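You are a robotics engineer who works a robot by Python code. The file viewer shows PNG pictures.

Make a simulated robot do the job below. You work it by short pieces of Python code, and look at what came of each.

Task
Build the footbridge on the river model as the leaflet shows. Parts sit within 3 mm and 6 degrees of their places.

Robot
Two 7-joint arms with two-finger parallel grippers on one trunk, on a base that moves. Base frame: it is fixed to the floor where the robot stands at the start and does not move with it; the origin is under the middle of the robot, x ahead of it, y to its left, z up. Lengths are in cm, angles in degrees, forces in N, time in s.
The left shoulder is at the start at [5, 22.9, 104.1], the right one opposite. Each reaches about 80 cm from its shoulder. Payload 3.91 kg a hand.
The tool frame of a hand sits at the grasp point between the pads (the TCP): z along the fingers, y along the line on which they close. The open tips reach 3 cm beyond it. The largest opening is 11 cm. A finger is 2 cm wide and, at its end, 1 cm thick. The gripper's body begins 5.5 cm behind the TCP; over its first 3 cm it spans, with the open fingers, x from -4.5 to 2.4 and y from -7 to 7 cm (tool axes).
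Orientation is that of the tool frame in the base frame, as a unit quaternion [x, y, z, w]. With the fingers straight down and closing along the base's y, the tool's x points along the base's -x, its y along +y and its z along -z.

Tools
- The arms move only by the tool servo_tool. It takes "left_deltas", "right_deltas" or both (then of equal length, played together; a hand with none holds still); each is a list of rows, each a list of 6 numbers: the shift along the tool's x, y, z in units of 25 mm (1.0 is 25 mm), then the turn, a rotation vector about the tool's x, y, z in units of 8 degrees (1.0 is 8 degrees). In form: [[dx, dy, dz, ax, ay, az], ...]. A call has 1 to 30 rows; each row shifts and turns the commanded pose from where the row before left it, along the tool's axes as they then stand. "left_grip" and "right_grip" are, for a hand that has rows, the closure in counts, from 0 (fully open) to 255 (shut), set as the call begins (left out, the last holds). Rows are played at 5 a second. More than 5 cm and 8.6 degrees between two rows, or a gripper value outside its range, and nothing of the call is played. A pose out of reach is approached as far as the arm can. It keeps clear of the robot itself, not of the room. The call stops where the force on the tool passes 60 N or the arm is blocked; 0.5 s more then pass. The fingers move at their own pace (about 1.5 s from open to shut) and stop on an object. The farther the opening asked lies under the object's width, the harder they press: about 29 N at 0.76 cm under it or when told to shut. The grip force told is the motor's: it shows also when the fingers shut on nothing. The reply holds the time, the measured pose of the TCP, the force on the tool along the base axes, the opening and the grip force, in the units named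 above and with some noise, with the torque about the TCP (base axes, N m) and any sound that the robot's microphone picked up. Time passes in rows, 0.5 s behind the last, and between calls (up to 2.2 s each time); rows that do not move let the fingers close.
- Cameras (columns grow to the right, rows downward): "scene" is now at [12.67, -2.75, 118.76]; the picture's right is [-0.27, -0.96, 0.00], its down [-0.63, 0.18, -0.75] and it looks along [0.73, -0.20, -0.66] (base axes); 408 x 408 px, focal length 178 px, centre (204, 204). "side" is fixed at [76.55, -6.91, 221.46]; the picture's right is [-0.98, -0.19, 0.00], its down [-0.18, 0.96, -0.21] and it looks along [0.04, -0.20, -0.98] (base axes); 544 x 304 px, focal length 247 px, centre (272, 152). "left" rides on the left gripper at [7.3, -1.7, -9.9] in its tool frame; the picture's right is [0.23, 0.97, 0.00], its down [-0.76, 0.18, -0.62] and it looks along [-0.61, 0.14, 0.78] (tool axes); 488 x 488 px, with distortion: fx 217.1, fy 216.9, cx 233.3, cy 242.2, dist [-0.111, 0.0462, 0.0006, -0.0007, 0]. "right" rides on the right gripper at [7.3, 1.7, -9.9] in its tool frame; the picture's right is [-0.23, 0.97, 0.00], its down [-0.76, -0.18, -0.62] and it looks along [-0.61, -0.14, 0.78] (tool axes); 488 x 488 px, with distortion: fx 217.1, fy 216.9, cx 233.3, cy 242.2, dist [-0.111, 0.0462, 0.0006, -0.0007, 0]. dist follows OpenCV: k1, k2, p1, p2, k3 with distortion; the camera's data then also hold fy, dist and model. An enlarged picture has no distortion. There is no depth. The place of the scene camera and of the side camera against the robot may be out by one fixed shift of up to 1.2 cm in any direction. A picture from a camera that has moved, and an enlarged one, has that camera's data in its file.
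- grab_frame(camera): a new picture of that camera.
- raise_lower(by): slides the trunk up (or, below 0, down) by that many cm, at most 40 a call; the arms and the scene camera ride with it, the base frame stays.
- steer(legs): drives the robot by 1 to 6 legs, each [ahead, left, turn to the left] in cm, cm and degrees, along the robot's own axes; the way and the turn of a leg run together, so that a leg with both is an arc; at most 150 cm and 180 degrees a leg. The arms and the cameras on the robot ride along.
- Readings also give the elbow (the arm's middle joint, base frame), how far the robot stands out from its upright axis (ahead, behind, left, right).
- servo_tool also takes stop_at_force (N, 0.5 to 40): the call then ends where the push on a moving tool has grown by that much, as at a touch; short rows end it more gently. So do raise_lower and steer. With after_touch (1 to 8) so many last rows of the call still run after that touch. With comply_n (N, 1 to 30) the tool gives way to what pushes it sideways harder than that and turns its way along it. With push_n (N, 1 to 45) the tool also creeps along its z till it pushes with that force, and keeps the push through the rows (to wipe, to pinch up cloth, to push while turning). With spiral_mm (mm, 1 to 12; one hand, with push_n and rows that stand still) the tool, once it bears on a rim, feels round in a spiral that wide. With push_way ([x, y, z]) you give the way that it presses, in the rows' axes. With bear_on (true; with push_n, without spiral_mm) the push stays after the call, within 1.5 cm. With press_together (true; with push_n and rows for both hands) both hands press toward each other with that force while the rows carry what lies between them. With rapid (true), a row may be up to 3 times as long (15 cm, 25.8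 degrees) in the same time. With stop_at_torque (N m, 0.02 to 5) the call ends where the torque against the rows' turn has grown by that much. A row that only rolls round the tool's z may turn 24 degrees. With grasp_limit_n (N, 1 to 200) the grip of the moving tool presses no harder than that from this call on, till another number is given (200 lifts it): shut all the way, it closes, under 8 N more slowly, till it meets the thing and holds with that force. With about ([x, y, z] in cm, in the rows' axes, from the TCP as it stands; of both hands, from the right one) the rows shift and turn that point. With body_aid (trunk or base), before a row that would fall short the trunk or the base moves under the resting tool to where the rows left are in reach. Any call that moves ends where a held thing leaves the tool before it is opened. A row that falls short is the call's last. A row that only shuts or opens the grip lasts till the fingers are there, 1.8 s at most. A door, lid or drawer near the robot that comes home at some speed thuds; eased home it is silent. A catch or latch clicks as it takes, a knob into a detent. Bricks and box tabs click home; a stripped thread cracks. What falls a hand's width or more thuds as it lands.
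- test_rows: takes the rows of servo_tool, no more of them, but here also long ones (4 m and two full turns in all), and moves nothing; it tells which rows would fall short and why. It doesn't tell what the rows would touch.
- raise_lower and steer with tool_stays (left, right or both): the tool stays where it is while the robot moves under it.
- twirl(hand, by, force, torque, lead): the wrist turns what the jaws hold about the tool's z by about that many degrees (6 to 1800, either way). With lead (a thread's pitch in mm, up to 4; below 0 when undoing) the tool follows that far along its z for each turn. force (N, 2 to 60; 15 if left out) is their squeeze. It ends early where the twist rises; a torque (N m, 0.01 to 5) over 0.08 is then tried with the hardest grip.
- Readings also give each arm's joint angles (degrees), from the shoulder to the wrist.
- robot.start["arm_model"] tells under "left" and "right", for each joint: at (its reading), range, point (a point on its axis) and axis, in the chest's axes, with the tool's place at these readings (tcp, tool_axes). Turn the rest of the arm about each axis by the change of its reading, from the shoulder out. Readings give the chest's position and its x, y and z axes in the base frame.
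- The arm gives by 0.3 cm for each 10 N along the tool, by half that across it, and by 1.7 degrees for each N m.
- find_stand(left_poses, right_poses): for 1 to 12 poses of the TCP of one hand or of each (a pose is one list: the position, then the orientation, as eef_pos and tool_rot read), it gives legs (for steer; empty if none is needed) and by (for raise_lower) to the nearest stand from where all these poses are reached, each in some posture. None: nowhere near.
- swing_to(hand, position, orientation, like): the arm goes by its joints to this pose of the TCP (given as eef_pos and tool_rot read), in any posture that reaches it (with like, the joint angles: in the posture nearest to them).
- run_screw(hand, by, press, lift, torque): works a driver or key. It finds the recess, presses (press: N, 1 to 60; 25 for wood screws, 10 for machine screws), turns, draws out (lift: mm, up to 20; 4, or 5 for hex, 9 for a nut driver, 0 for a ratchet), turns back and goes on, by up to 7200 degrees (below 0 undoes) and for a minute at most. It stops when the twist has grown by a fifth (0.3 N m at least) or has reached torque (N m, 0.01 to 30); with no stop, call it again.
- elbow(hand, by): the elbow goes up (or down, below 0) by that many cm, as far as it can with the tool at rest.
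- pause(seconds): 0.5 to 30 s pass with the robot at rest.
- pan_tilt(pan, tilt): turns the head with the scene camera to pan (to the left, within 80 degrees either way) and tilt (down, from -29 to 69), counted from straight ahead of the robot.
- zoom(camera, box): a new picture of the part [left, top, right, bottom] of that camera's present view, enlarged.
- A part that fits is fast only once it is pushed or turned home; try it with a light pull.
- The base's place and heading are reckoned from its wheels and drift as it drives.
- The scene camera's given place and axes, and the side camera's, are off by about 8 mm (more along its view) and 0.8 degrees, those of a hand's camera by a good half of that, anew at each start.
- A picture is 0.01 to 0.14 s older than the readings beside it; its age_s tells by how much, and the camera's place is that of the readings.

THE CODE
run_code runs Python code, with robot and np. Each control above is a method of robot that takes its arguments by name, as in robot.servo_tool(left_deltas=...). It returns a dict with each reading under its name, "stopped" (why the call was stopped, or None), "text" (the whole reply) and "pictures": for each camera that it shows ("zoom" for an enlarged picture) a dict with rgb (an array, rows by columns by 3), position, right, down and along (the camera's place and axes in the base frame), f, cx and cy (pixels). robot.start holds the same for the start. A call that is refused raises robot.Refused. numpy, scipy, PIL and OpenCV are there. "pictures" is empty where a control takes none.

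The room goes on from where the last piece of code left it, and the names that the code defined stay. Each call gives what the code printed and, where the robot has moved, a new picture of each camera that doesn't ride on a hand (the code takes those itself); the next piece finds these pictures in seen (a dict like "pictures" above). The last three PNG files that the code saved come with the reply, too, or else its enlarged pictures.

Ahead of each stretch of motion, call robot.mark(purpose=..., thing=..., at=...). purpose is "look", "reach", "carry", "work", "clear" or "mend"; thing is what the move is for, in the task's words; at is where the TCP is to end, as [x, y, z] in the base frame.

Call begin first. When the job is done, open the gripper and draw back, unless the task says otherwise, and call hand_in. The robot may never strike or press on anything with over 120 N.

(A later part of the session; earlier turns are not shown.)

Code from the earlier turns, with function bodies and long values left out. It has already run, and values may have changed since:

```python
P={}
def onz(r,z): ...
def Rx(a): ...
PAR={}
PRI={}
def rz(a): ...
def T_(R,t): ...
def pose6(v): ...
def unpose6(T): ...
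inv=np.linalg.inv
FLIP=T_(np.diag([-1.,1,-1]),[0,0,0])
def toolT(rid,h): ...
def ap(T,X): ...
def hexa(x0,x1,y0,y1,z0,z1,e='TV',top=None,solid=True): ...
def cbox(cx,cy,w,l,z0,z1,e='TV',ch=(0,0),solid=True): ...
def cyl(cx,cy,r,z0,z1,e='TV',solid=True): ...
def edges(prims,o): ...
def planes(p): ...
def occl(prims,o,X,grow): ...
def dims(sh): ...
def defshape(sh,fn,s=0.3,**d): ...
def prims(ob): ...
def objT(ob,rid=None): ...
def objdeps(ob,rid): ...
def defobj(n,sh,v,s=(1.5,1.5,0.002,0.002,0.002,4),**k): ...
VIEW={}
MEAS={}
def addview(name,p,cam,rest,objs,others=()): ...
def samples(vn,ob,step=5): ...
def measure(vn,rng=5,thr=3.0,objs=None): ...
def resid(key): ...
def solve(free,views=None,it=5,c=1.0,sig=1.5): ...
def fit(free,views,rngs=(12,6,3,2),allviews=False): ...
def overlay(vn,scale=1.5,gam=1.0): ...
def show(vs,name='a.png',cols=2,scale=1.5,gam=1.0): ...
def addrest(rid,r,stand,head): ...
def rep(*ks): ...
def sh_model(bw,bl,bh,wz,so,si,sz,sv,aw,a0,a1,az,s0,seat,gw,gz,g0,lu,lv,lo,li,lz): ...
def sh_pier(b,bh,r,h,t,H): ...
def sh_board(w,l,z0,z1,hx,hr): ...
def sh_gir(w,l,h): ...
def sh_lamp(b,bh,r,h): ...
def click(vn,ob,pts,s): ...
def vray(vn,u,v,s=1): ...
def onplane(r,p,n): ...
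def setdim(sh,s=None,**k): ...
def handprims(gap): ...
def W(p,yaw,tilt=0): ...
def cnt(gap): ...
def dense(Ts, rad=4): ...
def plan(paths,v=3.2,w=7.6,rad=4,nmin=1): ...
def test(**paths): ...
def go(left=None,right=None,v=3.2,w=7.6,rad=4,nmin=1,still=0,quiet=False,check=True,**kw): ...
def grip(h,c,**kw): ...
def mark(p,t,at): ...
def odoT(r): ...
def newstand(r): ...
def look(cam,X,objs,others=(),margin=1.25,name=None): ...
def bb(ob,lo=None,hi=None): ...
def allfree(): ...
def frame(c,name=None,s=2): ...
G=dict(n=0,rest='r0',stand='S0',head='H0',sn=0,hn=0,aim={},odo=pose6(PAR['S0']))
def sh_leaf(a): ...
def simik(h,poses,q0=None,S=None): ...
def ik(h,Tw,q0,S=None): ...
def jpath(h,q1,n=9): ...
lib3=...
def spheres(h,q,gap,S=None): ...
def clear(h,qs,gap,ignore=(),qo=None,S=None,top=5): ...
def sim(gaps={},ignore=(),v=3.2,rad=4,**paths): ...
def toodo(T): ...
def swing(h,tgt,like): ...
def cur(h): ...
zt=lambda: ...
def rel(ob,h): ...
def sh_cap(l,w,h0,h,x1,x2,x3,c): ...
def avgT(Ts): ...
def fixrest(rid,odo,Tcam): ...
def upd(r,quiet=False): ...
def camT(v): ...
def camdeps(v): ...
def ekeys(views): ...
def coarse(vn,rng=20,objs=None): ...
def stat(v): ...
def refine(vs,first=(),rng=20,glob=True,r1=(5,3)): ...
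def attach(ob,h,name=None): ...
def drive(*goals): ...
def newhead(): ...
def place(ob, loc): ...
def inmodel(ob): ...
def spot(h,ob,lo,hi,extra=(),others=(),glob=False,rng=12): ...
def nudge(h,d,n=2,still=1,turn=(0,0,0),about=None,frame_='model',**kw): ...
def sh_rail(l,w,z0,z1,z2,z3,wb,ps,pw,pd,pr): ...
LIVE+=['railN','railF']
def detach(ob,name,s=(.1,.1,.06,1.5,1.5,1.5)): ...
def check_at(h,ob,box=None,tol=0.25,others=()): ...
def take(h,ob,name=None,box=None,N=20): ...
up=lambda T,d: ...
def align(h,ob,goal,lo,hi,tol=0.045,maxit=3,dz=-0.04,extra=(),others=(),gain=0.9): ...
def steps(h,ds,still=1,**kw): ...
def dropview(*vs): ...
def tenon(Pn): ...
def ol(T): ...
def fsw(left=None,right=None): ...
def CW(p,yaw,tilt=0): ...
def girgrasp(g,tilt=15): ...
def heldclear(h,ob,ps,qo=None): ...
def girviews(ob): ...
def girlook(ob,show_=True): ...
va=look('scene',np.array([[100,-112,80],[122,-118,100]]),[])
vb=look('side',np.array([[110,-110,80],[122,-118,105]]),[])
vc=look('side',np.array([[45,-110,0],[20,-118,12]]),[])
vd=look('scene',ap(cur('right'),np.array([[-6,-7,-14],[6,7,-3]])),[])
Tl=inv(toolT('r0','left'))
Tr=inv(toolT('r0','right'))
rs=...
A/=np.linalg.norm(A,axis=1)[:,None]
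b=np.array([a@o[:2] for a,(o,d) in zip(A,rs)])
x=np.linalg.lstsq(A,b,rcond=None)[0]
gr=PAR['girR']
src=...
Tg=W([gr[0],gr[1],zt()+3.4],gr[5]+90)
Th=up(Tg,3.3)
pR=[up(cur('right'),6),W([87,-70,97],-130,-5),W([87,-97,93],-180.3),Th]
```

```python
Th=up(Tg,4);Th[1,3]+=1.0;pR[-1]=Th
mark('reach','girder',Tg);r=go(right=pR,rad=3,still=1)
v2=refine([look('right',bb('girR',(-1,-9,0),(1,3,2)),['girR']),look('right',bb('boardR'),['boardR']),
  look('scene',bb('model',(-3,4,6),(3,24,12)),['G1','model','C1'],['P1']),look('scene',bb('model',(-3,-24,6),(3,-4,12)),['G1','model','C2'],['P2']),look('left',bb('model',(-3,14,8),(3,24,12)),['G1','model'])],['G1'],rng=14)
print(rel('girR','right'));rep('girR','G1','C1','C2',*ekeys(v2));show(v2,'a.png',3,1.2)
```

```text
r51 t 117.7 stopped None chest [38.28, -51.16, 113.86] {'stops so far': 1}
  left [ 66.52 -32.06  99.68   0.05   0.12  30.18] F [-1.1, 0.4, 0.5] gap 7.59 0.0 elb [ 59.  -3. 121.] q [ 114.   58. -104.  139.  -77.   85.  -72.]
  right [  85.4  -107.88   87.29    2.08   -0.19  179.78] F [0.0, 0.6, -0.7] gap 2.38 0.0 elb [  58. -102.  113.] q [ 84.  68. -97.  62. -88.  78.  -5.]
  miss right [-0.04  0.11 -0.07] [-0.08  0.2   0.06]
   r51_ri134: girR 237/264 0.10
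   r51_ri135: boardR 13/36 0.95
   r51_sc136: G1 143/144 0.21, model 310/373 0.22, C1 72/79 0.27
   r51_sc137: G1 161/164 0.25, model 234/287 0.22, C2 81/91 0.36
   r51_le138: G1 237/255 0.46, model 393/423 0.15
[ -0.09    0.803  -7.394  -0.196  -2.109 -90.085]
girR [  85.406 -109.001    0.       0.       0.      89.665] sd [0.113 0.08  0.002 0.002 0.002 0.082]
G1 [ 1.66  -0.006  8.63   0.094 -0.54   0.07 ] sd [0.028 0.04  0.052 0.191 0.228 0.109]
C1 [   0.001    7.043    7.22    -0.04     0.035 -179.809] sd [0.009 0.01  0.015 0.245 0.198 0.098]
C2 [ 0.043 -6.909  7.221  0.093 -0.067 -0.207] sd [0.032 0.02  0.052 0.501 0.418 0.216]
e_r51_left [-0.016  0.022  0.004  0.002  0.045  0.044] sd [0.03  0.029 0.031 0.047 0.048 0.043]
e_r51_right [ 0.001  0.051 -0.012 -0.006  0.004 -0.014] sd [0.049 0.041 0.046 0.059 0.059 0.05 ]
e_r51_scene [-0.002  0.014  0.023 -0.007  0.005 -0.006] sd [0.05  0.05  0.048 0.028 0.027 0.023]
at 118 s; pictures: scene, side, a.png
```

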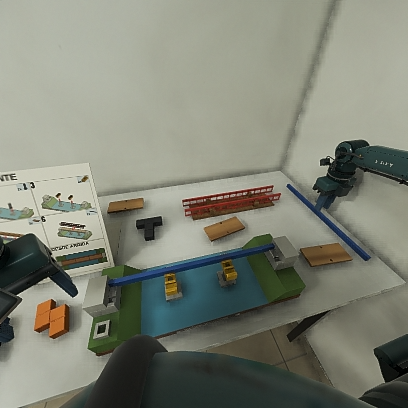

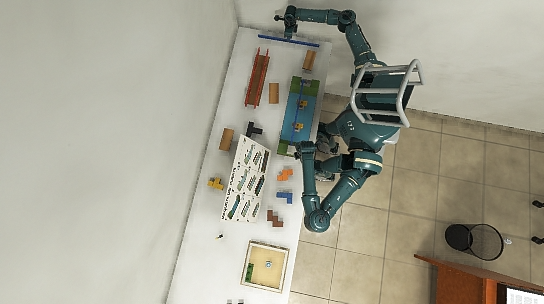

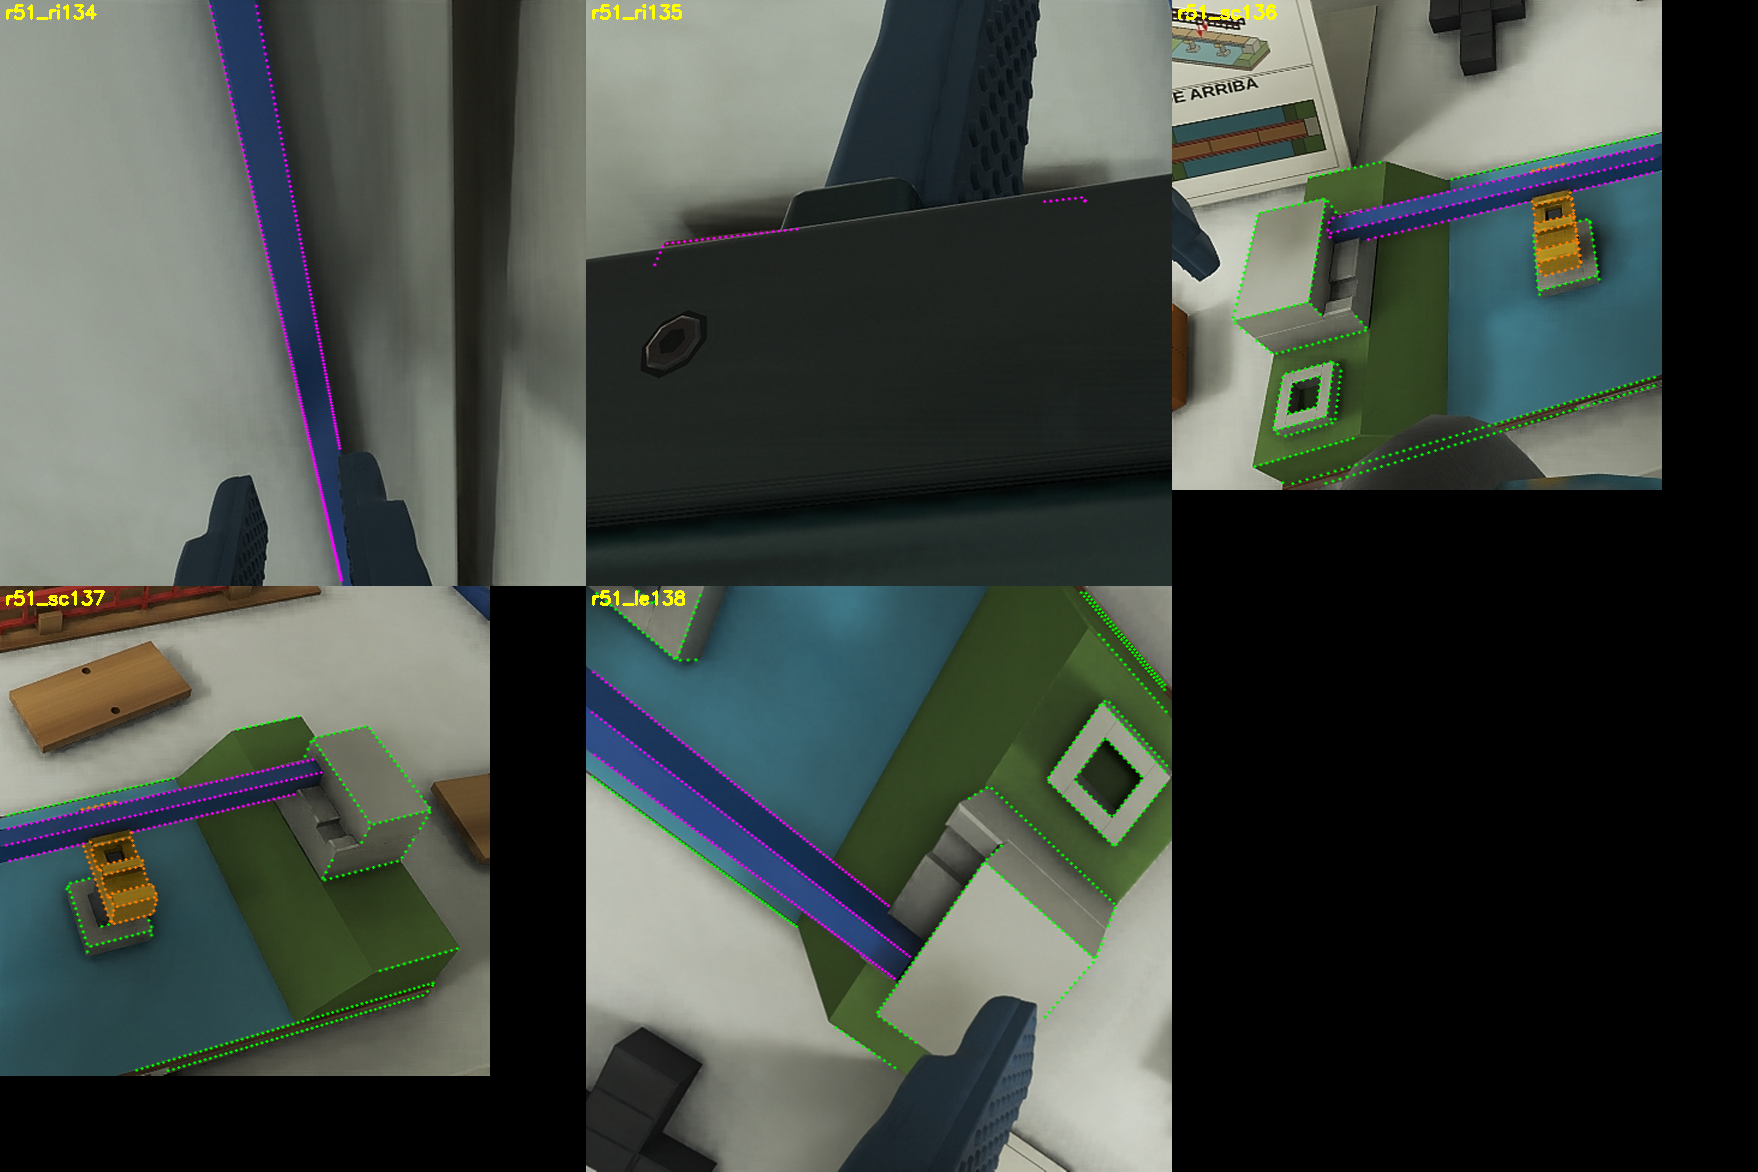

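```python
dropview('r51_ri135');solve(allfree());gr=PAR['girR']
Tg=W([gr[0],gr[1],zt()+3.4],gr[5]+90);Tg[:3,:3]=Rx(-2)@Tg[:3,:3];Tg[:2,3]-=Tg[:2,2]*2.4
r=go(right=[up(Tg,2.6),Tg],v=1.0,rad=0.5,stop_at_force=5)
assert not r['stopped']
va=check_at('right','girR',((-1,-9,0),(1,3,2)))
attach('girR','right');PRI['girR_h'][0][4]=0;PAR['girR_h'][4]=0;PRI['girR_h'][1][:]=[.1,.02,.06,.5,.05,.2]
r=grip('right',255,grasp_limit_n=28)
tg=place('girR_h',[-1.7,0,11.9,0,0,180]);print(unpose6(tg@FLIP))
c=cur('right')[:3,3];T1=up(cur('right'),13.5);T1[1,3]+=2
pR=[T1,W([85,-100,98],-178),W([85,-85,98],-140),W([78,-68,98],-100),up(tg,2.5),tg]
sim(right=pR,rad=3);ps=plan(dict(right=pR),rad=3)[1];heldclear('right','girR_h',ps['right'])
```

```text
r52 t 120.0 stopped None chest [38.29, -51.17, 113.86] {'stops so far': 1}
  left [ 66.53 -32.04  99.7    0.02   0.12  30.1 ] F [-0.2, -0.3, 0.4] gap 7.59 0.0 elb [ 59.  -3. 121.] q [ 114.   58. -104.  139.  -77.   85.  -72.]
  right [  85.37 -108.93   83.4     2.28    0.3   179.7 ] F [-0.1, 0.3, -0.2] gap 2.38 0.0 elb [  59. -101.  111.] q [ 79.  65. -97.  56. -86.  72.  -8.]
  miss right [-0.03 -0.01  0.01] [-0.28 -0.29  0.03]
   r52_ri139: girR 351/466 0.18
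rel [ -0.014  -0.031  -3.29    0.308  -2.259 -90.084]
girR_h [ -0.0144  -0.0307  -3.2904   0.3081  -2.2591 -90.0841]
r53 t 120.5 stopped None chest [38.29, -51.17, 113.86] {'left_mean force': [0.11, 0.16, -0.19], 'right_mean force': [-0.14, -0.37, -0.04], 'stops so far': 1}
  left [ 66.52 -32.04  99.68   0.03   0.15  30.1 ] F [0.1, -0.9, 0.0] gap 7.59 0.0 elb [ 59.  -3. 121.] q [ 114.   58. -104.  139.  -77.   85.  -72.]
  right [  85.37 -108.93   83.4     2.24    0.3   179.7 ] F [0.1, -0.1, 0.0] gap 0.91 28.9 elb [  59. -101.  111.] q [ 79.  65. -97.  56. -86.  72.  -8.]
[ 69.0266 -58.6168  95.172    0.0005   0.3081 -90.8901]
right 8 [ 85.  -97.9  98. ] q [ 96.  70. -93.  82. -88.  93.   6.] elb [  55. -103.  115.] err 0.000
right 16 [ 80.8 -74.7  98. ] q [ 96.  55. -91. 110. -86.  92.  -8.] elb [ 62. -98. 116.] err 0.000
right 24 [ 69.  -58.6  95.2] q [ 93.  32. -93. 127. -89.  87.   7.] elb [ 70. -89. 115.] err 0.001
  clear right [('table', (0.3, 'finger', 0)), ('wallR', (1.4, 'body', 0)), ('G1', (1.8, 'finger', 24)), ('C2', (4.6, 'finger', 23)), ('C1', (4.8, 'finger', 23))]
24 every row is in reach
  held girR_h [('model', (0.7, 24)), ('G1', (2.3, 24)), ('C1', (2.8, 24)), ('C2', (2.8, 24)), ('boardR', (3.2, 2))]
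at 121 s; pictures: scene, side, 415_zoom.png
```

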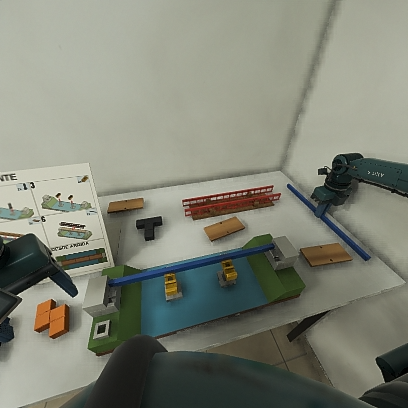

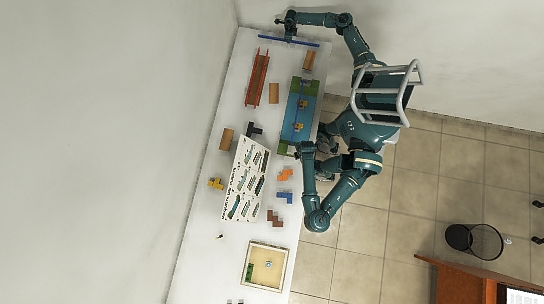

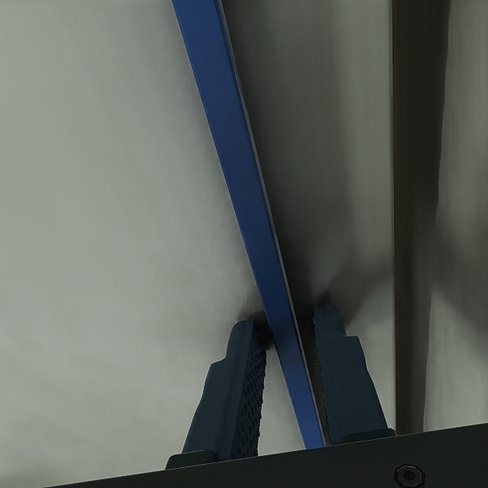

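```python
mark('carry','girder',up(tg,-3.3));r=go(right=pR,rad=3,still=2)
v2=refine(girviews('girR_h')+[look('right',bb('C2'),['C2'],['girR_h','G1'])],['girR_h'],rng=10)
def ends(ob): m=inmodel(ob);T=pose6(m);print('girder',m,'ends',ap(T,[0,-20,0]),ap(T,[0,20,0]))
ends('girR_h');rep('girR_h','C1','C2',*ekeys(v2));show(v2[:3]+v2[3:5],'a.png',3,1.2)
```

```text
r54 t 125.9 stopped None chest [38.29, -51.17, 113.9] {'left_mean force': [-0.05, 0.03, 0.1], 'right_mean force': [-0.19, 0.05, -0.54], 'stops so far': 1}
  left [ 66.53 -32.04  99.7    0.02   0.11  30.1 ] F [0.2, 0.7, -0.7] gap 7.59 0.0 elb [ 59.  -3. 121.] q [ 114.   58. -104.  139.  -77.   85.  -72.]
  right [ 69.15 -58.68  95.45  -0.12   0.6  -90.87] F [-0.5, -0.7, -1.0] gap 0.91 29.0 elb [ 71. -88. 116.] q [ 94.  32. -93. 127. -88.  86.   6.]
  miss right [ 0.13 -0.06  0.28] [0.29 0.11 0.02]
   r54_ri140: girR_h 229/255 0.08, C1 131/151 0.15
   r54_ri141: girR_h 235/264 0.07, model 294/297 0.08
   r54_sc142: girR_h 122/129 0.63, model 219/226 0.24
   r54_sc143: girR_h 124/181 0.76, model 140/149 0.25
   r54_le144: girR_h 151/220 0.47, model 335/343 0.15
   r54_si145: girR_h 54/55 0.53, model 109/125 0.27
   r54_ri146: C2 61/78 0.26
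girder [  -1.518   -0.03    12.056   -0.494   -0.041 -179.902] ends [-1.5521 19.9692 12.2284] [ -1.4839 -20.0292  11.8836]
girR_h [ -0.05    0.012  -3.346   0.143  -0.017 -90.063] sd [0.022 0.011 0.031 0.082 0.047 0.047]
C1 [   0.006    7.041    7.218   -0.064    0.073 -179.845] sd [0.008 0.009 0.014 0.237 0.194 0.088]
C2 [ 0.039 -6.908  7.214 -0.14  -0.01  -0.117] sd [0.014 0.015 0.026 0.337 0.278 0.186]
e_r54_left [ 0.002  0.014  0.019 -0.014  0.017  0.006] sd [0.027 0.026 0.029 0.049 0.047 0.045]
e_r54_right [-0.016  0.034  0.012 -0.095 -0.02  -0.031] sd [0.025 0.024 0.028 0.042 0.051 0.04 ]
e_r54_scene [ 0.006  0.001  0.004  0.005 -0.004  0.002] sd [0.046 0.044 0.042 0.028 0.027 0.021]
at 126 s; pictures: scene, side, a.png
```

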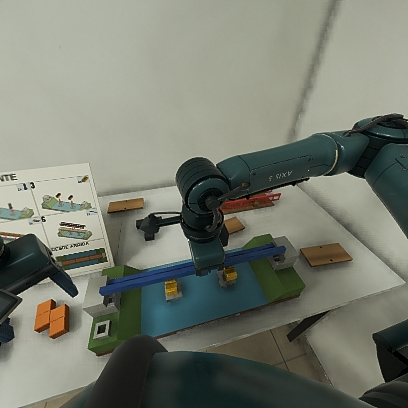

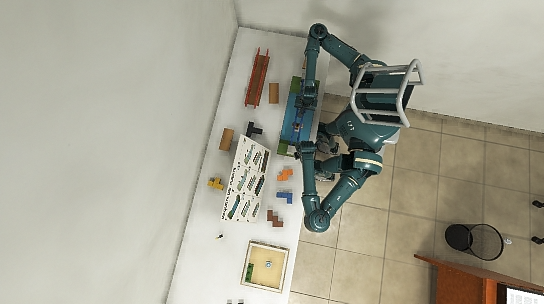

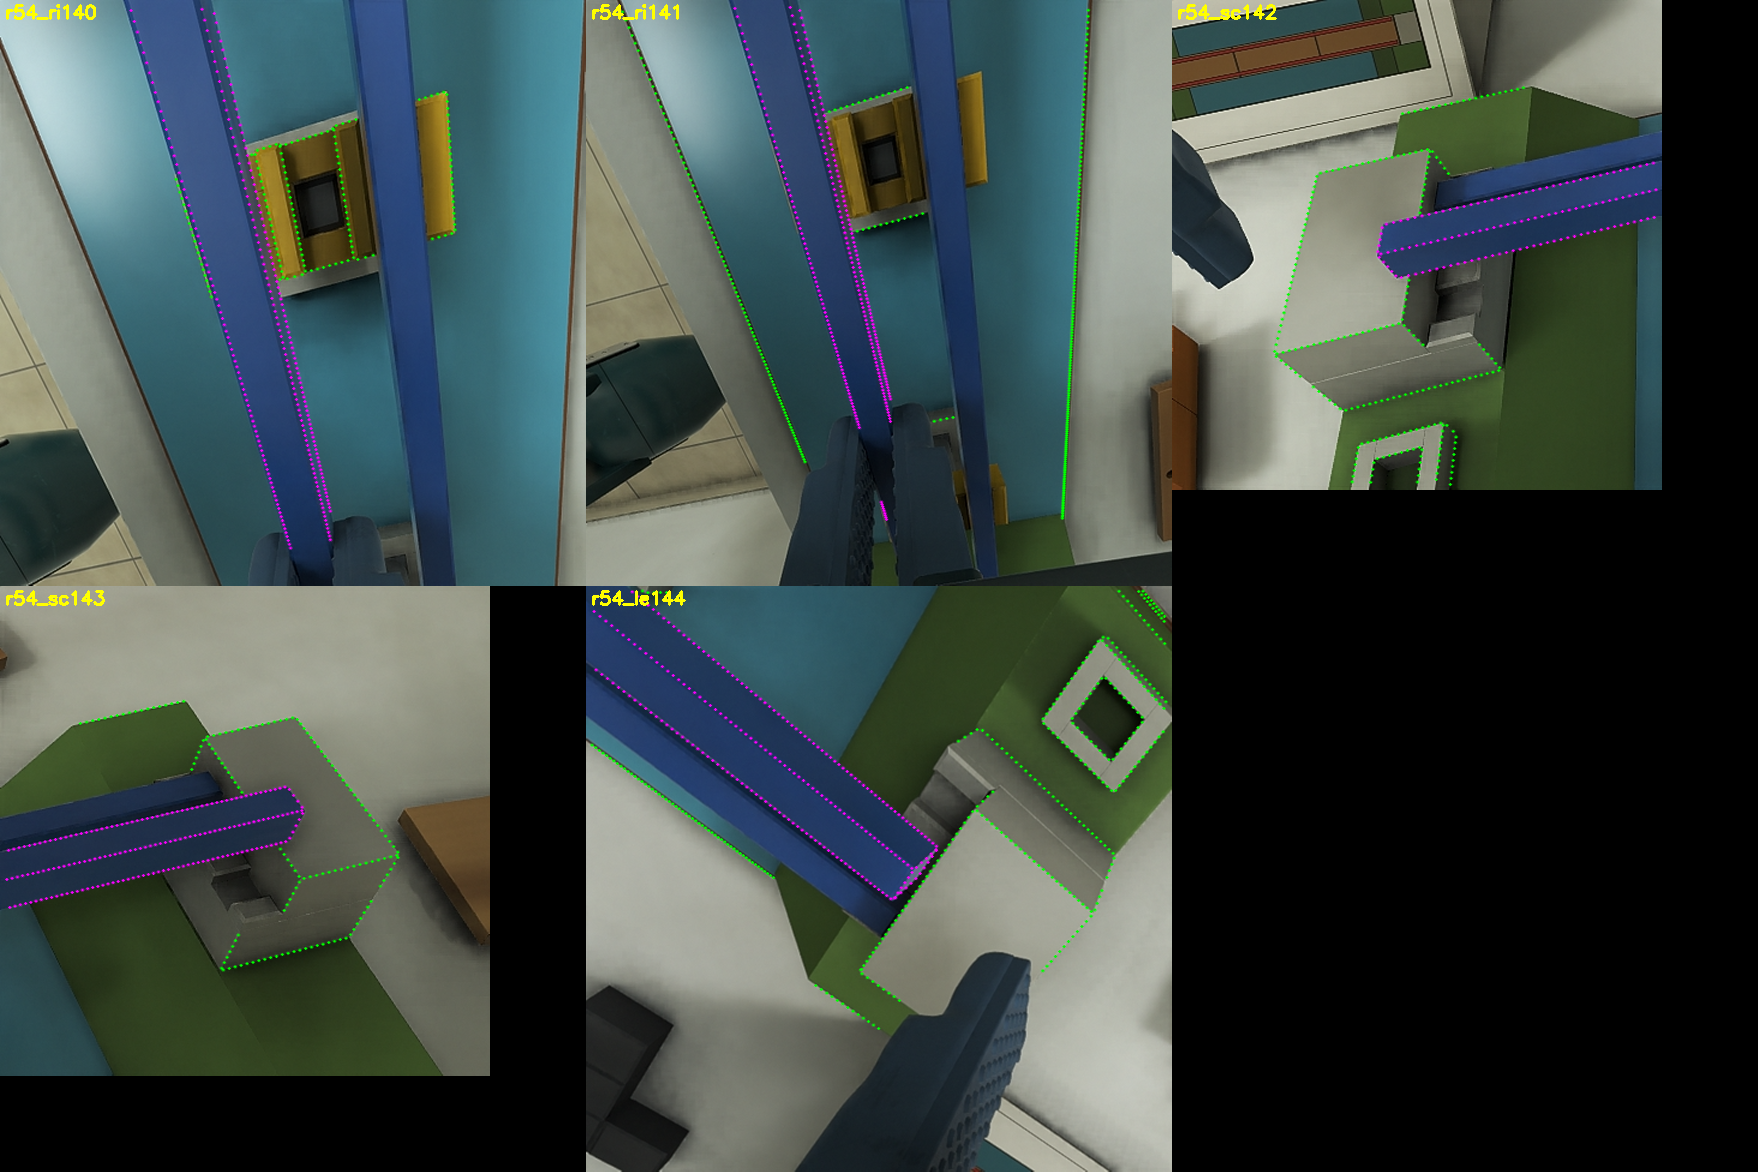

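```python
r=nudge('right',[-0.16,0.03,-0.55],n=2,still=2,turn=(-0.35,0,0),about=objT('girR_h',G['rest'])[:3,3]);v3=girlook('girR_h')
```

```text
r55 t 126.8 stopped None chest [38.29, -51.17, 113.9] {'left_mean force': [-0.24, -0.62, -0.03], 'right_mean force': [-0.11, -0.51, -0.47], 'stops so far': 1}
  asked [-0.16  0.03 -0.55] moved [-0.04  0.01 -0.51] F [-0.8, -0.5, -0.2] tq [0.03, 0.01, -0.02] gap 0.91
   r55_ri148: girR_h 217/265 0.13, model 255/292 0.11
   r55_sc149: girR_h 126/126 0.74, model 219/226 0.22
   r55_sc150: girR_h 128/180 0.68, model 142/149 0.24
   r55_le151: girR_h 155/227 0.63, model 325/339 0.15
girder [  -1.608   -0.001   11.525    0.084   -0.165 -179.953] ends [-1.6244 19.999  11.4957] [ -1.5916 -20.001   11.5543] hand [ -0.06   0.01  -3.34   0.27  -0.01 -90.04]
at 127 s; pictures: scene, side, a.png
```

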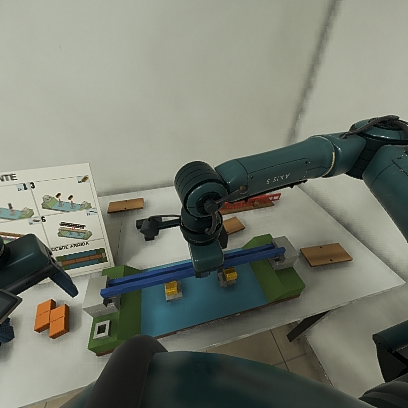

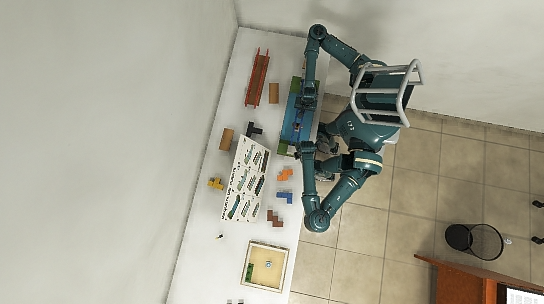

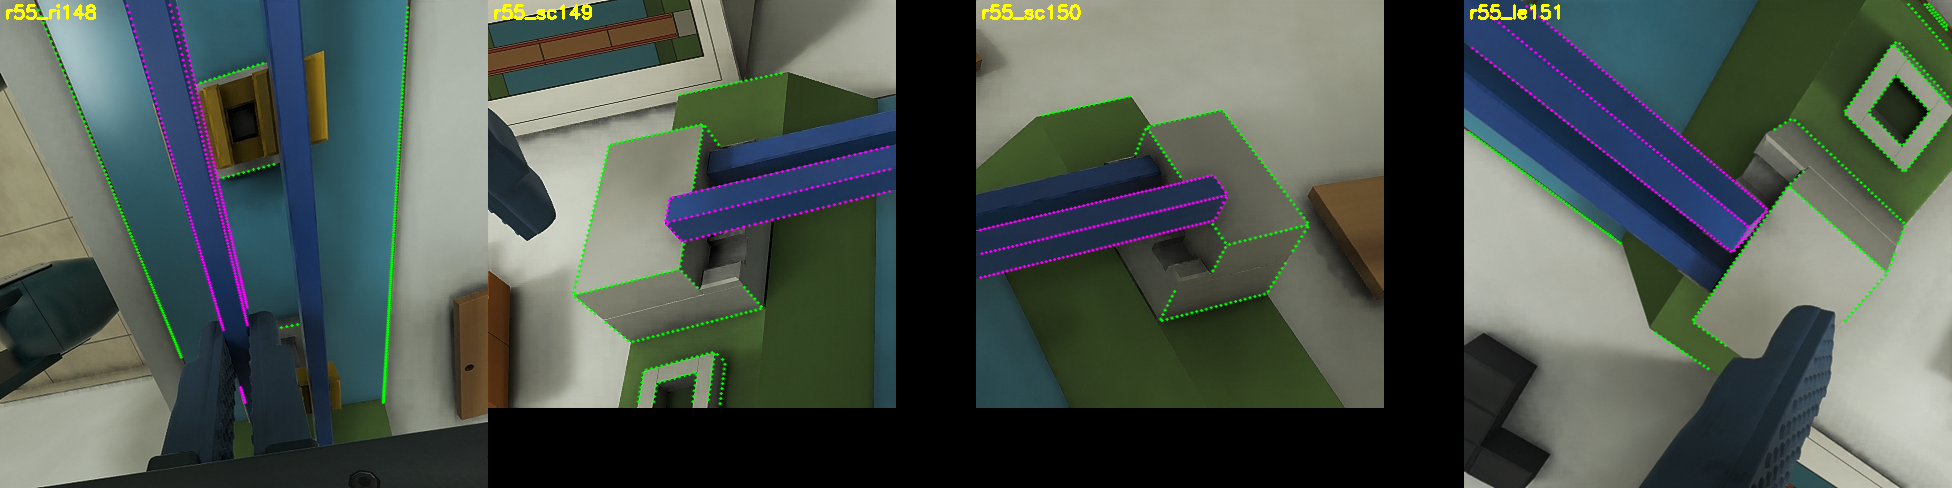

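```python
r=steps('right',[[-0.01,0.0,-0.13]]*4+[[-0.005,0.01,-0.3]]*5,stop_at_force=3);v3=girlook('girR_h')
```

```text
r56 t 129.0 stopped stopped in row 8 (right hand): the force on the tool changed by as much as was asked; the commanded pose now lies on the row's line, as far along as the tool got chest [38.27, -51.28, 113.64] {'stops so far': 1}
  asked [-0.065  0.05  -2.02 ] moved [-0.17  0.07 -1.26] F [-0.5, 1.4, -0.6] tq [0.0, 0.0, -0.02] gap 0.91
   r56_ri154: girR_h 201/268 0.39, model 265/288 0.18
   r56_sc155: girR_h 19/116 1.20, model 223/232 0.23
   r56_sc156: girR_h 44/174 1.16, model 150/155 0.26
   r56_le157: girR_h 36/215 1.00, model 314/329 0.14
girder [  -1.891    0.091    9.812   -0.331    0.01  -180.   ] ends [-1.891  20.0907  9.9275] [ -1.891  -19.9087   9.6965] hand [ -0.01  -0.04  -3.64   0.19   0.01 -89.99]
at 129 s; pictures: scene, side, a.png
```

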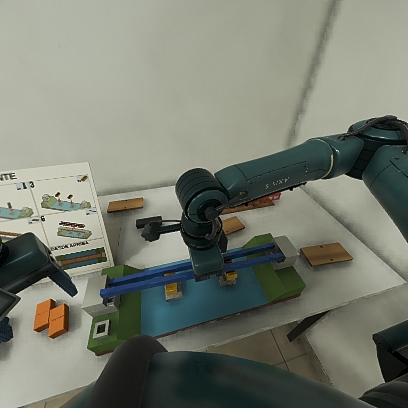

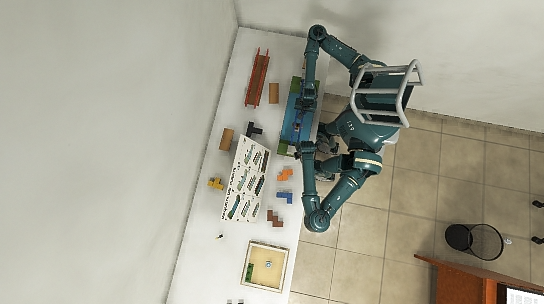

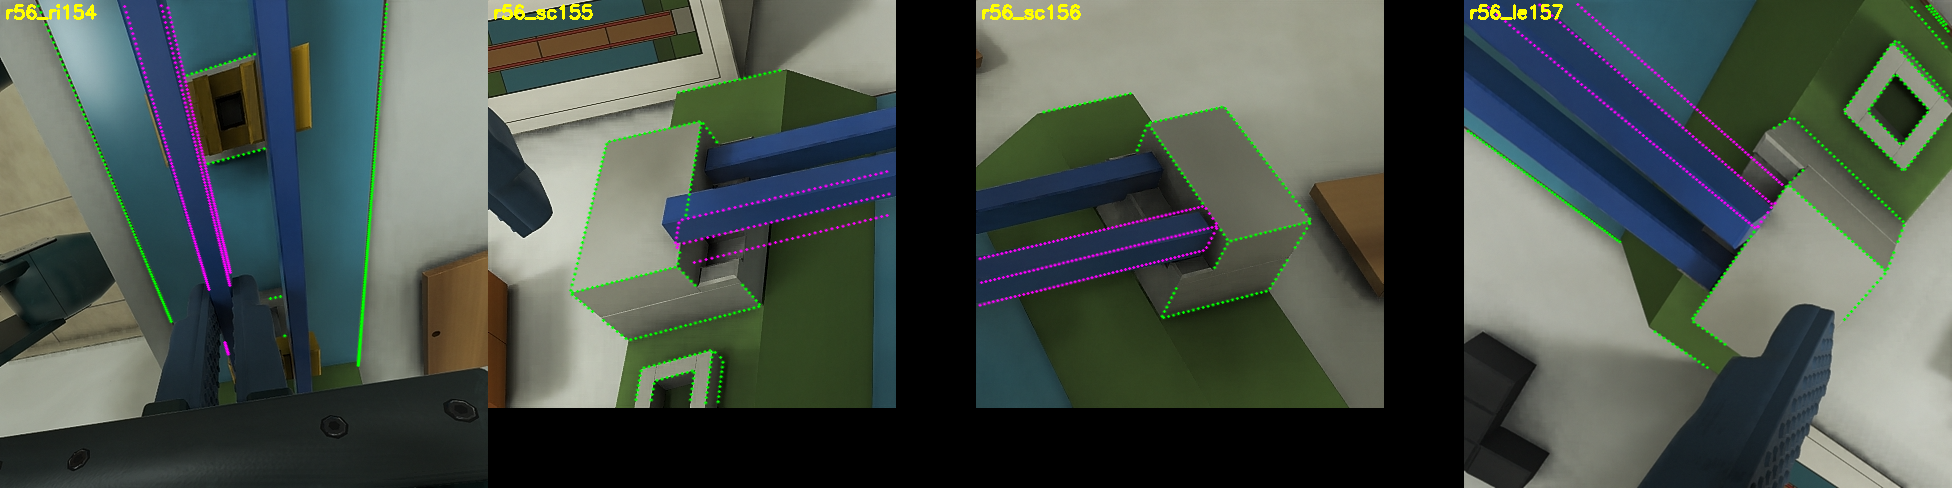

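```python
v=unpose6(inv(cur('right')@FLIP)@objT('model')@T_(Rx(3.0)@rz(180),[-1.75,0.1,10.2]));print(v);v[1]=0;v[4]=0;v[5]=-90
defobj('girR_h2','gir',v,(.15,.02,.15,2,.05,.2),held='right')
for k in ekeys(v3):PAR[k][:]=0
for n in v3:
    MEAS.pop((n,'girR_h'),None);VIEW[n]['objs']=['girR_h2','model']
v3=refine(v3,['girR_h2'],rng=12,glob=False);ends('girR_h2');rep('girR_h2');T=pose6(inmodel('girR_h2'));print('tops',ap(T,[0,-20,1.8]),ap(T,[0,20,1.8]));show(v3[1:],'a.png',3,1.4)
```

```text
[ -0.0209   0.0964  -3.2505  -2.4825   0.0039 -89.9906]
   r56_ri154: girR_h2 219/260 0.35, model 240/286 0.18
   r56_sc155: girR_h2 111/122 0.75, model 223/228 0.23
   r56_sc156: girR_h2 145/173 0.63, model 155/160 0.21
   r56_le157: girR_h2 145/228 0.36, model 315/327 0.15
girder [ -1.823   0.175  10.422  -3.357  -0.165 179.938] ends [-1.7997 20.1407 11.5931] [ -1.8463 -19.7907   9.2509]
girR_h2 [ -0.101   0.026  -3.161  -2.837   0.001 -90.047] sd [0.018 0.007 0.027 0.102 0.048 0.049]
tops [-1.7946 20.0353 13.39  ] [ -1.8412 -19.8961  11.0478]
at 129 s; pictures: none, as the robot has not moved
```

```python
mark('mend','girder',up(tg,-1.5))
PRI['girR_h2']=(PAR['girR_h2'].copy(),np.array([.05,.02,.05,.5,.05,.2]))
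r=nudge('right',[0.1,-0.17,0.05],n=3,still=1,turn=(-0.6,0,0),about=objT('girR_h2',G['rest'])[:3,3]);v3=girlook('girR_h2')
```

```text
r57 t 130.1 stopped None chest [38.27, -51.28, 113.64] {'stops so far': 1}
  asked [ 0.1  -0.17  0.05] moved [ 0.21 -0.2   0.17] F [0.0, 0.6, -0.2] tq [-0.04, 0.02, 0.01] gap 0.91
   r57_ri160: girR_h2 228/260 0.39, model 284/287 0.10
   r57_sc161: girR_h2 117/119 0.65, model 223/228 0.22
   r57_sc162: girR_h2 132/169 0.64, model 149/155 0.21
   r57_le163: girR_h2 143/228 0.47, model 326/337 0.15
girder [ -1.627  -0.027  10.465  -2.164   0.049 179.918] ends [-1.5987 19.9587 11.2202] [ -1.6553 -20.0127   9.7098] hand [ -0.09   0.03  -3.15  -2.75   0.   -90.  ]
at 130 s; pictures: scene, side, a.png
```

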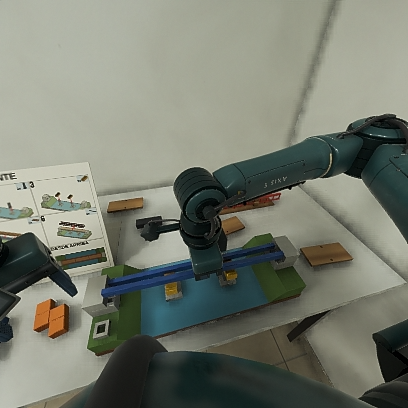

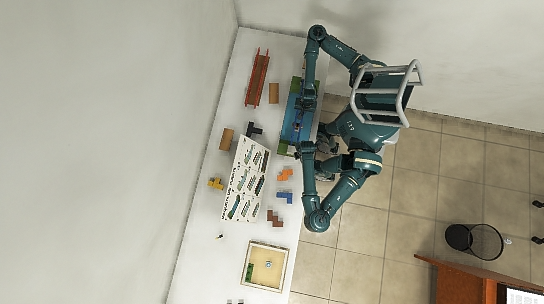

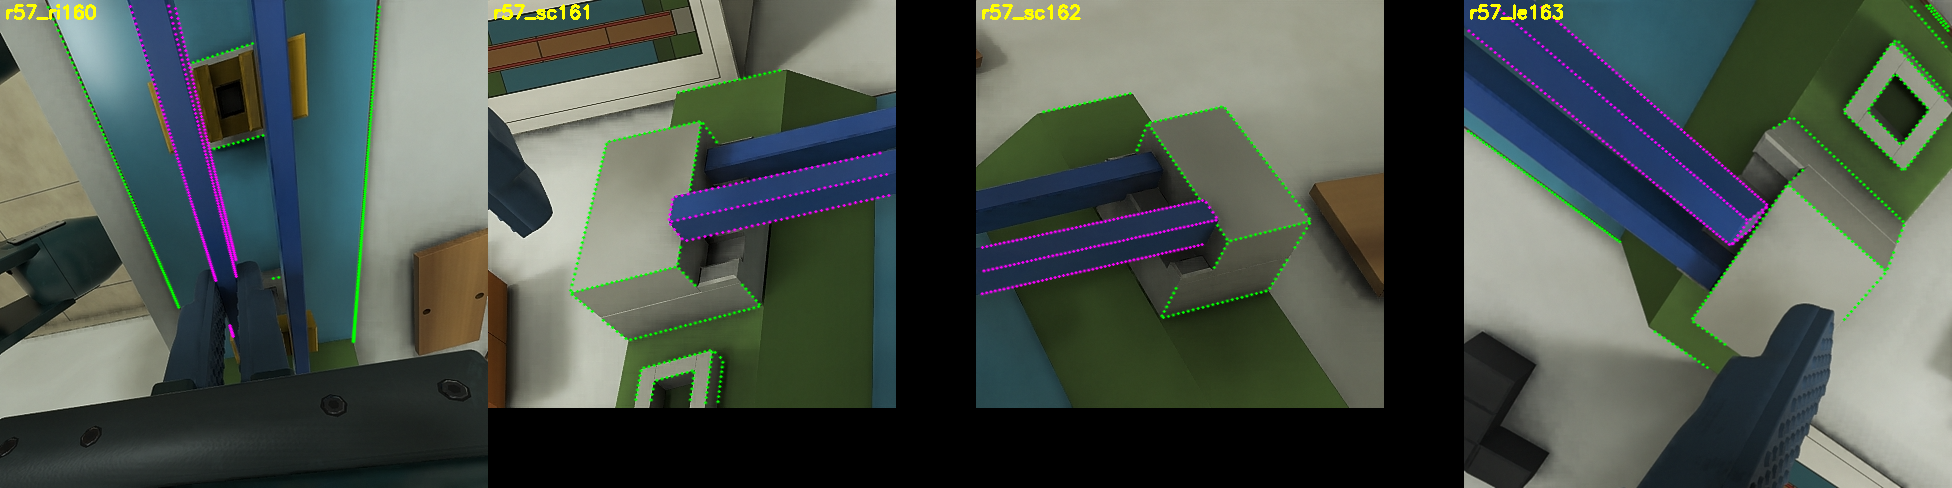

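```python
r=nudge('right',[-0.05,0.01,-0.8],n=6,still=1,turn=(-2.1,0,0),about=objT('girR_h2',G['rest'])[:3,3],stop_at_force=4);v3=girlook('girR_h2')
```

```text
r58 t 131.7 stopped None chest [38.27, -51.28, 113.64] {'stops so far': 1}
  asked [-0.05  0.01 -0.8 ] moved [-0.08  0.07 -0.68] F [0.6, -1.4, 0.1] tq [-0.02, 0.02, 0.01] gap 0.91
   r58_ri166: girR_h2 237/260 0.38, model 287/287 0.13
   r58_sc167: girR_h2 112/113 0.60, model 226/232 0.21
   r58_sc168: girR_h2 128/166 0.63, model 151/155 0.20
   r58_le169: girR_h2 164/220 0.55, model 326/337 0.14
girder [ -1.669  -0.011   9.638  -0.238   0.061 179.964] ends [-1.6565 19.9888  9.7211] [ -1.6815 -20.0108   9.5549] hand [ -0.09   0.03  -3.13  -2.82   0.01 -89.97]
at 132 s; pictures: scene, side, a.png
```

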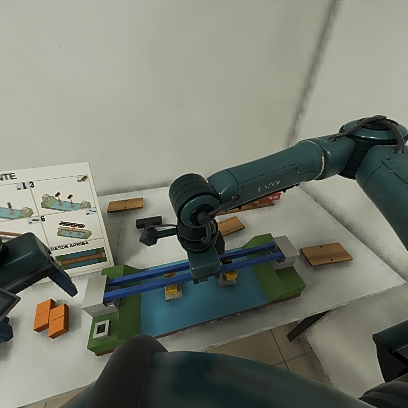

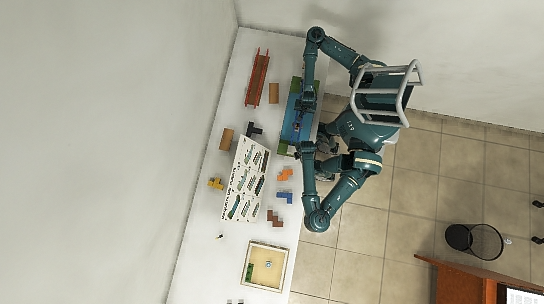

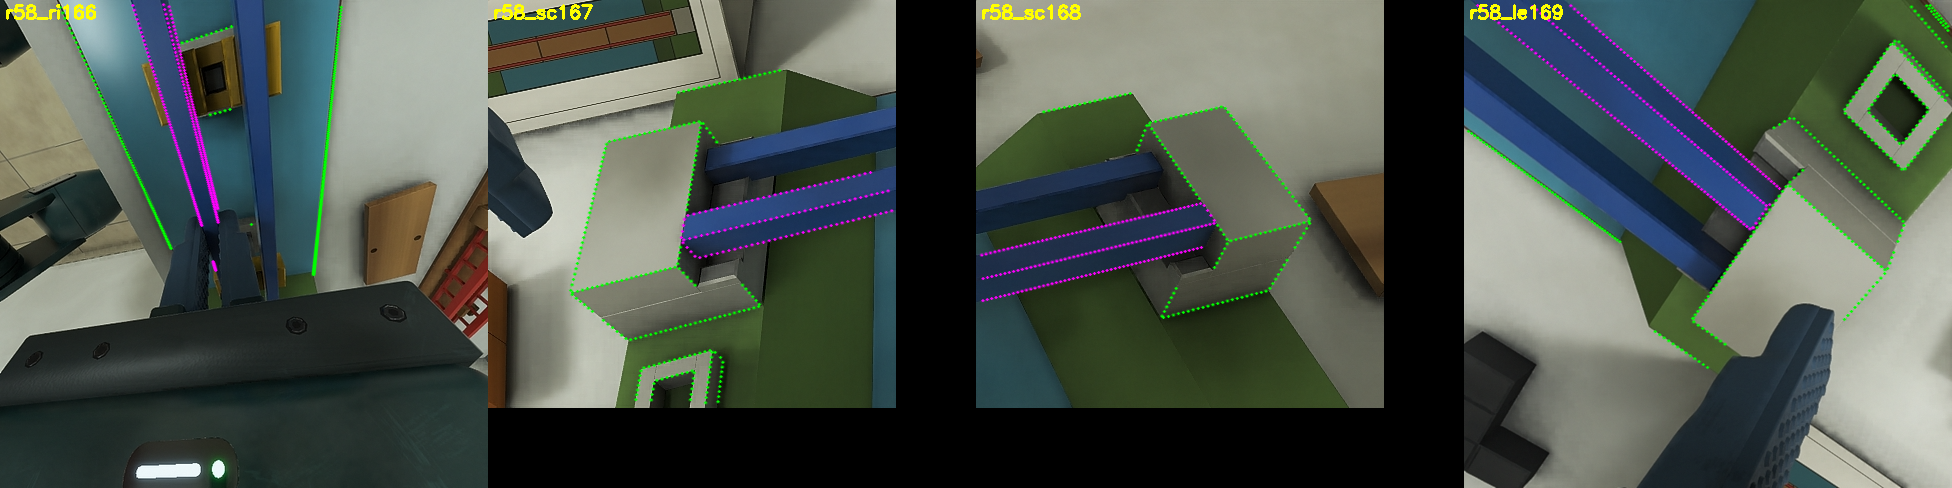

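```python
mark('carry','girder',up(cur('right'),-1.05))
r=nudge('right',[-0.01,-0.02,-1.3],n=8,still=1,turn=(-0.15,0,0),about=objT('girR_h2',G['rest'])[:3,3],stop_at_force=5);v3=girlook('girR_h2')
```

```text
r59 t 134.1 stopped stopped in row 9 (right hand): the force on the tool changed by as much as was asked; the commanded pose now lies on the row's line, as far along as the tool got chest [38.27, -51.28, 113.64] {'stops so far': 1, 'stopped in row 9 (right hand)': "the force on the tool changed by as much as was asked; the commanded pose now lies on the row's line, as far along as the tool got"}
  asked [-0.01 -0.02 -1.3 ] moved [ 0.02 -0.1  -0.91] F [0.7, 0.3, -0.2] tq [0.03, -0.01, -0.02] gap 0.91
   r59_ri172: girR_h2 174/232 0.45, model 310/312 0.07
   r59_sc173: girR_h2 99/101 0.44, model 233/238 0.21
   r59_sc174: girR_h2 102/148 0.55, model 155/160 0.20
   r59_le175: girR_h2 188/205 0.42, model 328/338 0.14
girder [  -1.661   -0.117    8.59    -0.387    0.109 -179.874] ends [-1.7051 19.8825  8.7251] [ -1.6169 -20.1165   8.4549] hand [ -0.05   0.02  -3.17  -2.98   0.03 -89.85]
at 134 s; pictures: scene, side, a.png
```

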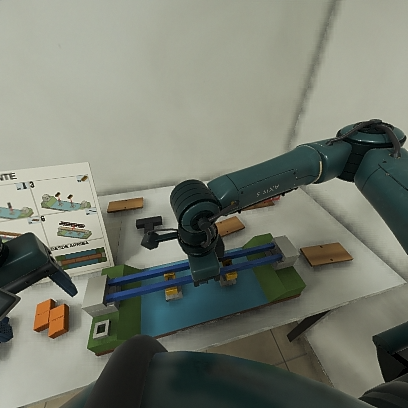

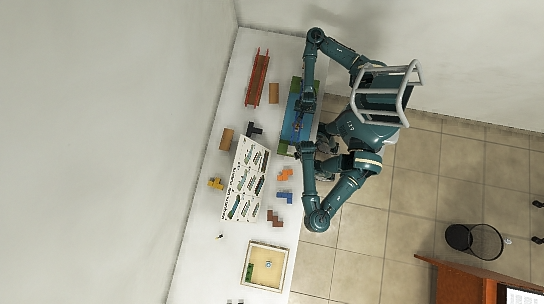

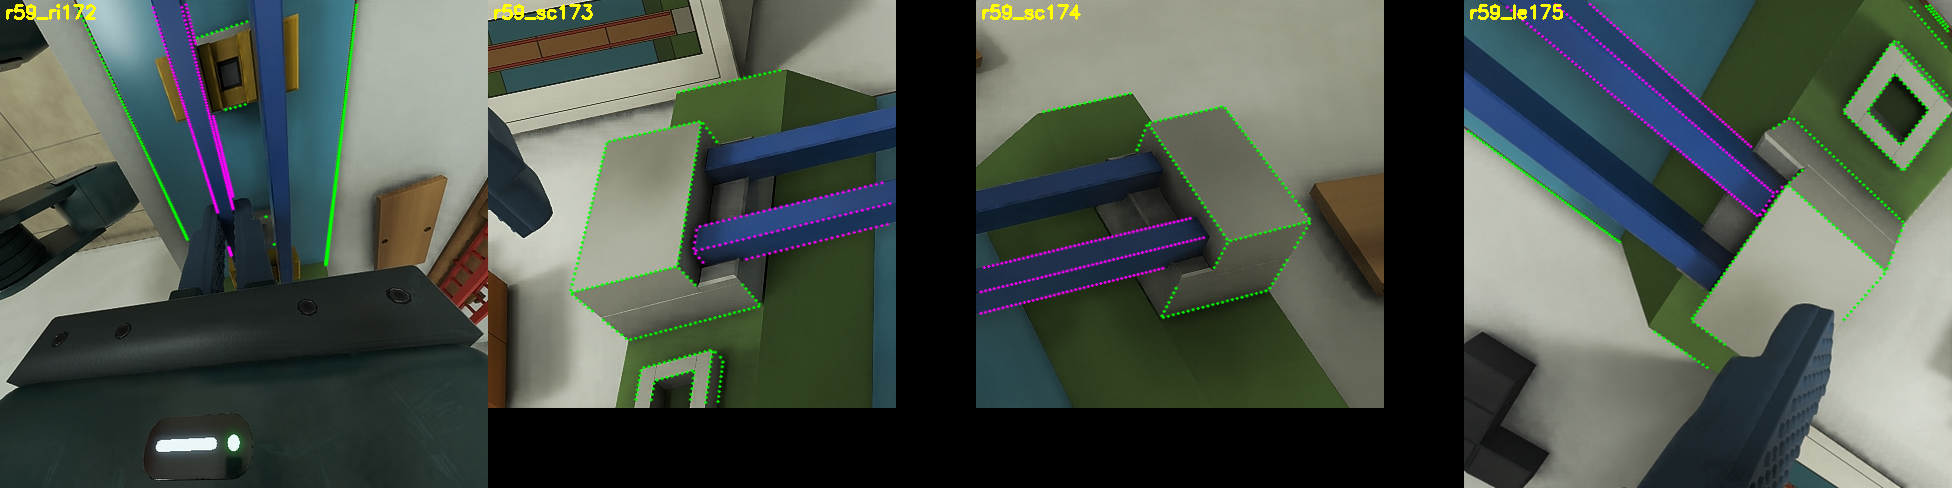

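```python
defobj('G2','gir',[-1.7,-0.05,8.6,0,0,0],(.05,.06,.1,.3,.3,.2),on='model');LIVE.append('G2')
dropview(*[v for v in VIEW if VIEW[v]['rest'] in('r55','r56','r57','r58','r59')])
mark('clear','girder',up(cur('right'),4));r=grip('right',cnt(2.3))
r=go(right=[up(cur('right'),4)],quiet=True)
bp=PAR['boardM'];Tb=W([bp[0],bp[1],zt()+3.42],bp[5]-90);pR=[W([83,-68,95],-84),up(Tb,3)]
sim(right=pR,gaps=dict(right=7.8))
mark('reach','deck board',Tb);r=go(right=pR,right_grip=cnt(7.8),still=1)
v2=refine([look('right',bb('boardM'),['boardM'],margin=1.05),
  look('scene',bb('model',(-3,4,6),(3,24,12)),['G1','G2','model','C1'],['P1']),look('scene',bb('model',(-3,-24,6),(3,-4,12)),['G1','G2','model','C2'],['P2']),look('left',bb('model',(-3,14,8),(3,24,12)),['G1','G2','model']),
  look('right',bb('railN',(-.5,10,0),(.5,16,4)),['railN']),look('right',bb('railN',(-.5,-3,0),(.5,3,4)),['railN'])],['G1','G2'],rng=14)
print(rel('boardM','right'));rep('boardM','G1','G2','C1','C2','d_board','d_rail',*ekeys(v2));show(v2,'a.png',3,1.2,.8)
```

```text
r60 t 134.6 stopped None chest [38.27, -51.28, 113.64] {'left_mean force': [-0.41, 0.08, -0.02], 'right_mean force': [0.16, 0.1, 0.07], 'stops so far': 1}
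  left [ 66.52 -32.08  99.68   0.08   0.1   30.1 ] F [0.0, -0.3, -0.2] gap 7.59 0.1 elb [ 59.  -2. 120.] q [ 114.   58. -104.  139.  -76.   85.  -72.]
  right [ 69.04 -58.64  91.86   0.08  -2.65 -90.99] F [-0.6, -0.2, 0.1] gap 2.32 0.1 elb [ 72. -87. 115.] q [ 92.  29. -98. 125. -92.  86.   8.]
r61 t 135.7 stopped None chest [38.27, -51.28, 113.64] {'stops so far': 1}
  miss right [ 0.05 -0.01 -0.02] [ 0.06 -0.    0.02]
right 3 [ 74.2 -62.1  95.5] q [ 95.  37. -95. 119. -87.  88.  -8.] elb [ 69. -91. 116.] err 0.000
right 7 [ 83.5 -68.4  93.6] q [ 92.  42. -96. 102. -89.  86. -36.] elb [ 67. -93. 115.] err 0.000
right 11 [ 88.1 -71.6  86.4] q [ 85.  40. -99.  89. -93.  78. -50.] elb [ 68. -93. 112.] err 0.001
  clear right [('boardM', (1.8, 'finger', 11)), ('G1', (1.8, 'finger', 5)), ('G2', (2.0, 'finger', 4)), ('C2', (2.7, 'finger', 6)), ('table', (3.4, 'finger', 11))]
11 every row is in reach
r62 t 138.4 stopped None chest [38.3, -51.26, 113.69] {'stops so far': 1}
  left [ 66.54 -32.07  99.75   0.07   0.08  30.13] F [0.2, -0.3, 0.4] gap 7.59 0.0 elb [ 59.  -2. 120.] q [ 114.   58. -104.  139.  -76.   86.  -72.]
  right [ 88.14 -71.56  86.59   0.1   -0.19 -80.29] F [0.3, -0.1, 0.3] gap 7.84 0.1 elb [ 69. -92. 112.] q [ 86.  40. -99.  89. -93.  79. -50.]
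  miss right [0.01 0.02 0.17] [-0.17 -0.13 -0.25]
   r62_ri177: boardM 341/350 0.12
   r62_sc178: G1 144/146 0.12, G2 143/147 0.20, model 303/366 0.22, C1 44/51 0.28
   r62_sc179: G1 161/165 0.15, G2 175/183 0.34, model 229/281 0.21, C2 48/52 0.37
   r62_le180: G1 239/254 0.37, G2 228/256 0.26, model 374/388 0.15
   r62_ri181: railN 428/464 0.17
   r62_ri182: railN 39/44 0.56
[-0.013 -0.018 -6.557  0.19   0.047 90.292]
boardM [ 88.112 -71.569   0.      0.      0.      9.996] sd [0.075 0.068 0.002 0.002 0.002 0.08 ]
G1 [ 1.653 -0.012  8.656  0.172 -0.942  0.103] sd [0.026 0.036 0.047 0.179 0.189 0.102]
G2 [-1.676 -0.125  8.655  0.014 -0.452 -0.056] sd [0.029 0.023 0.061 0.199 0.212 0.095]
C1 [   0.007    7.042    7.215   -0.06     0.071 -179.855] sd [0.008 0.009 0.014 0.235 0.193 0.088]
C2 [ 0.039 -6.906  7.212 -0.118 -0.063 -0.126] sd [0.014 0.015 0.025 0.328 0.273 0.181]
d_board w=5.998(0.008) l=13.246(0.015) z0=0.705(0.018) z1=1.564(0.014) hx=2.301(0.008) hr=0.353(0.005)
d_rail l=39.242(0.053) w=0.587(0.004) z0=0.972(0.048) z1=1.320(0.047) z2=3.175(0.047) z3=4.134(0.048) wb=0.587(0.004) ps=2.774(0.002) pw=0.320(0.004) pd=13.332(0.023) pr=0.282(0.013)
e_r62_left [ 0.006  0.041  0.057 -0.03   0.041 -0.008] sd [0.025 0.024 0.027 0.049 0.046 0.043]
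e_r62_right [-0.007 -0.006  0.019  0.032  0.005  0.006] sd [0.026 0.027 0.029 0.054 0.049 0.041]
e_r62_scene [ 0.003  0.215  0.193 -0.016  0.007 -0.   ] sd [0.042 0.041 0.039 0.027 0.026 0.02 ]
at 138 s; pictures: scene, side, a.png
```

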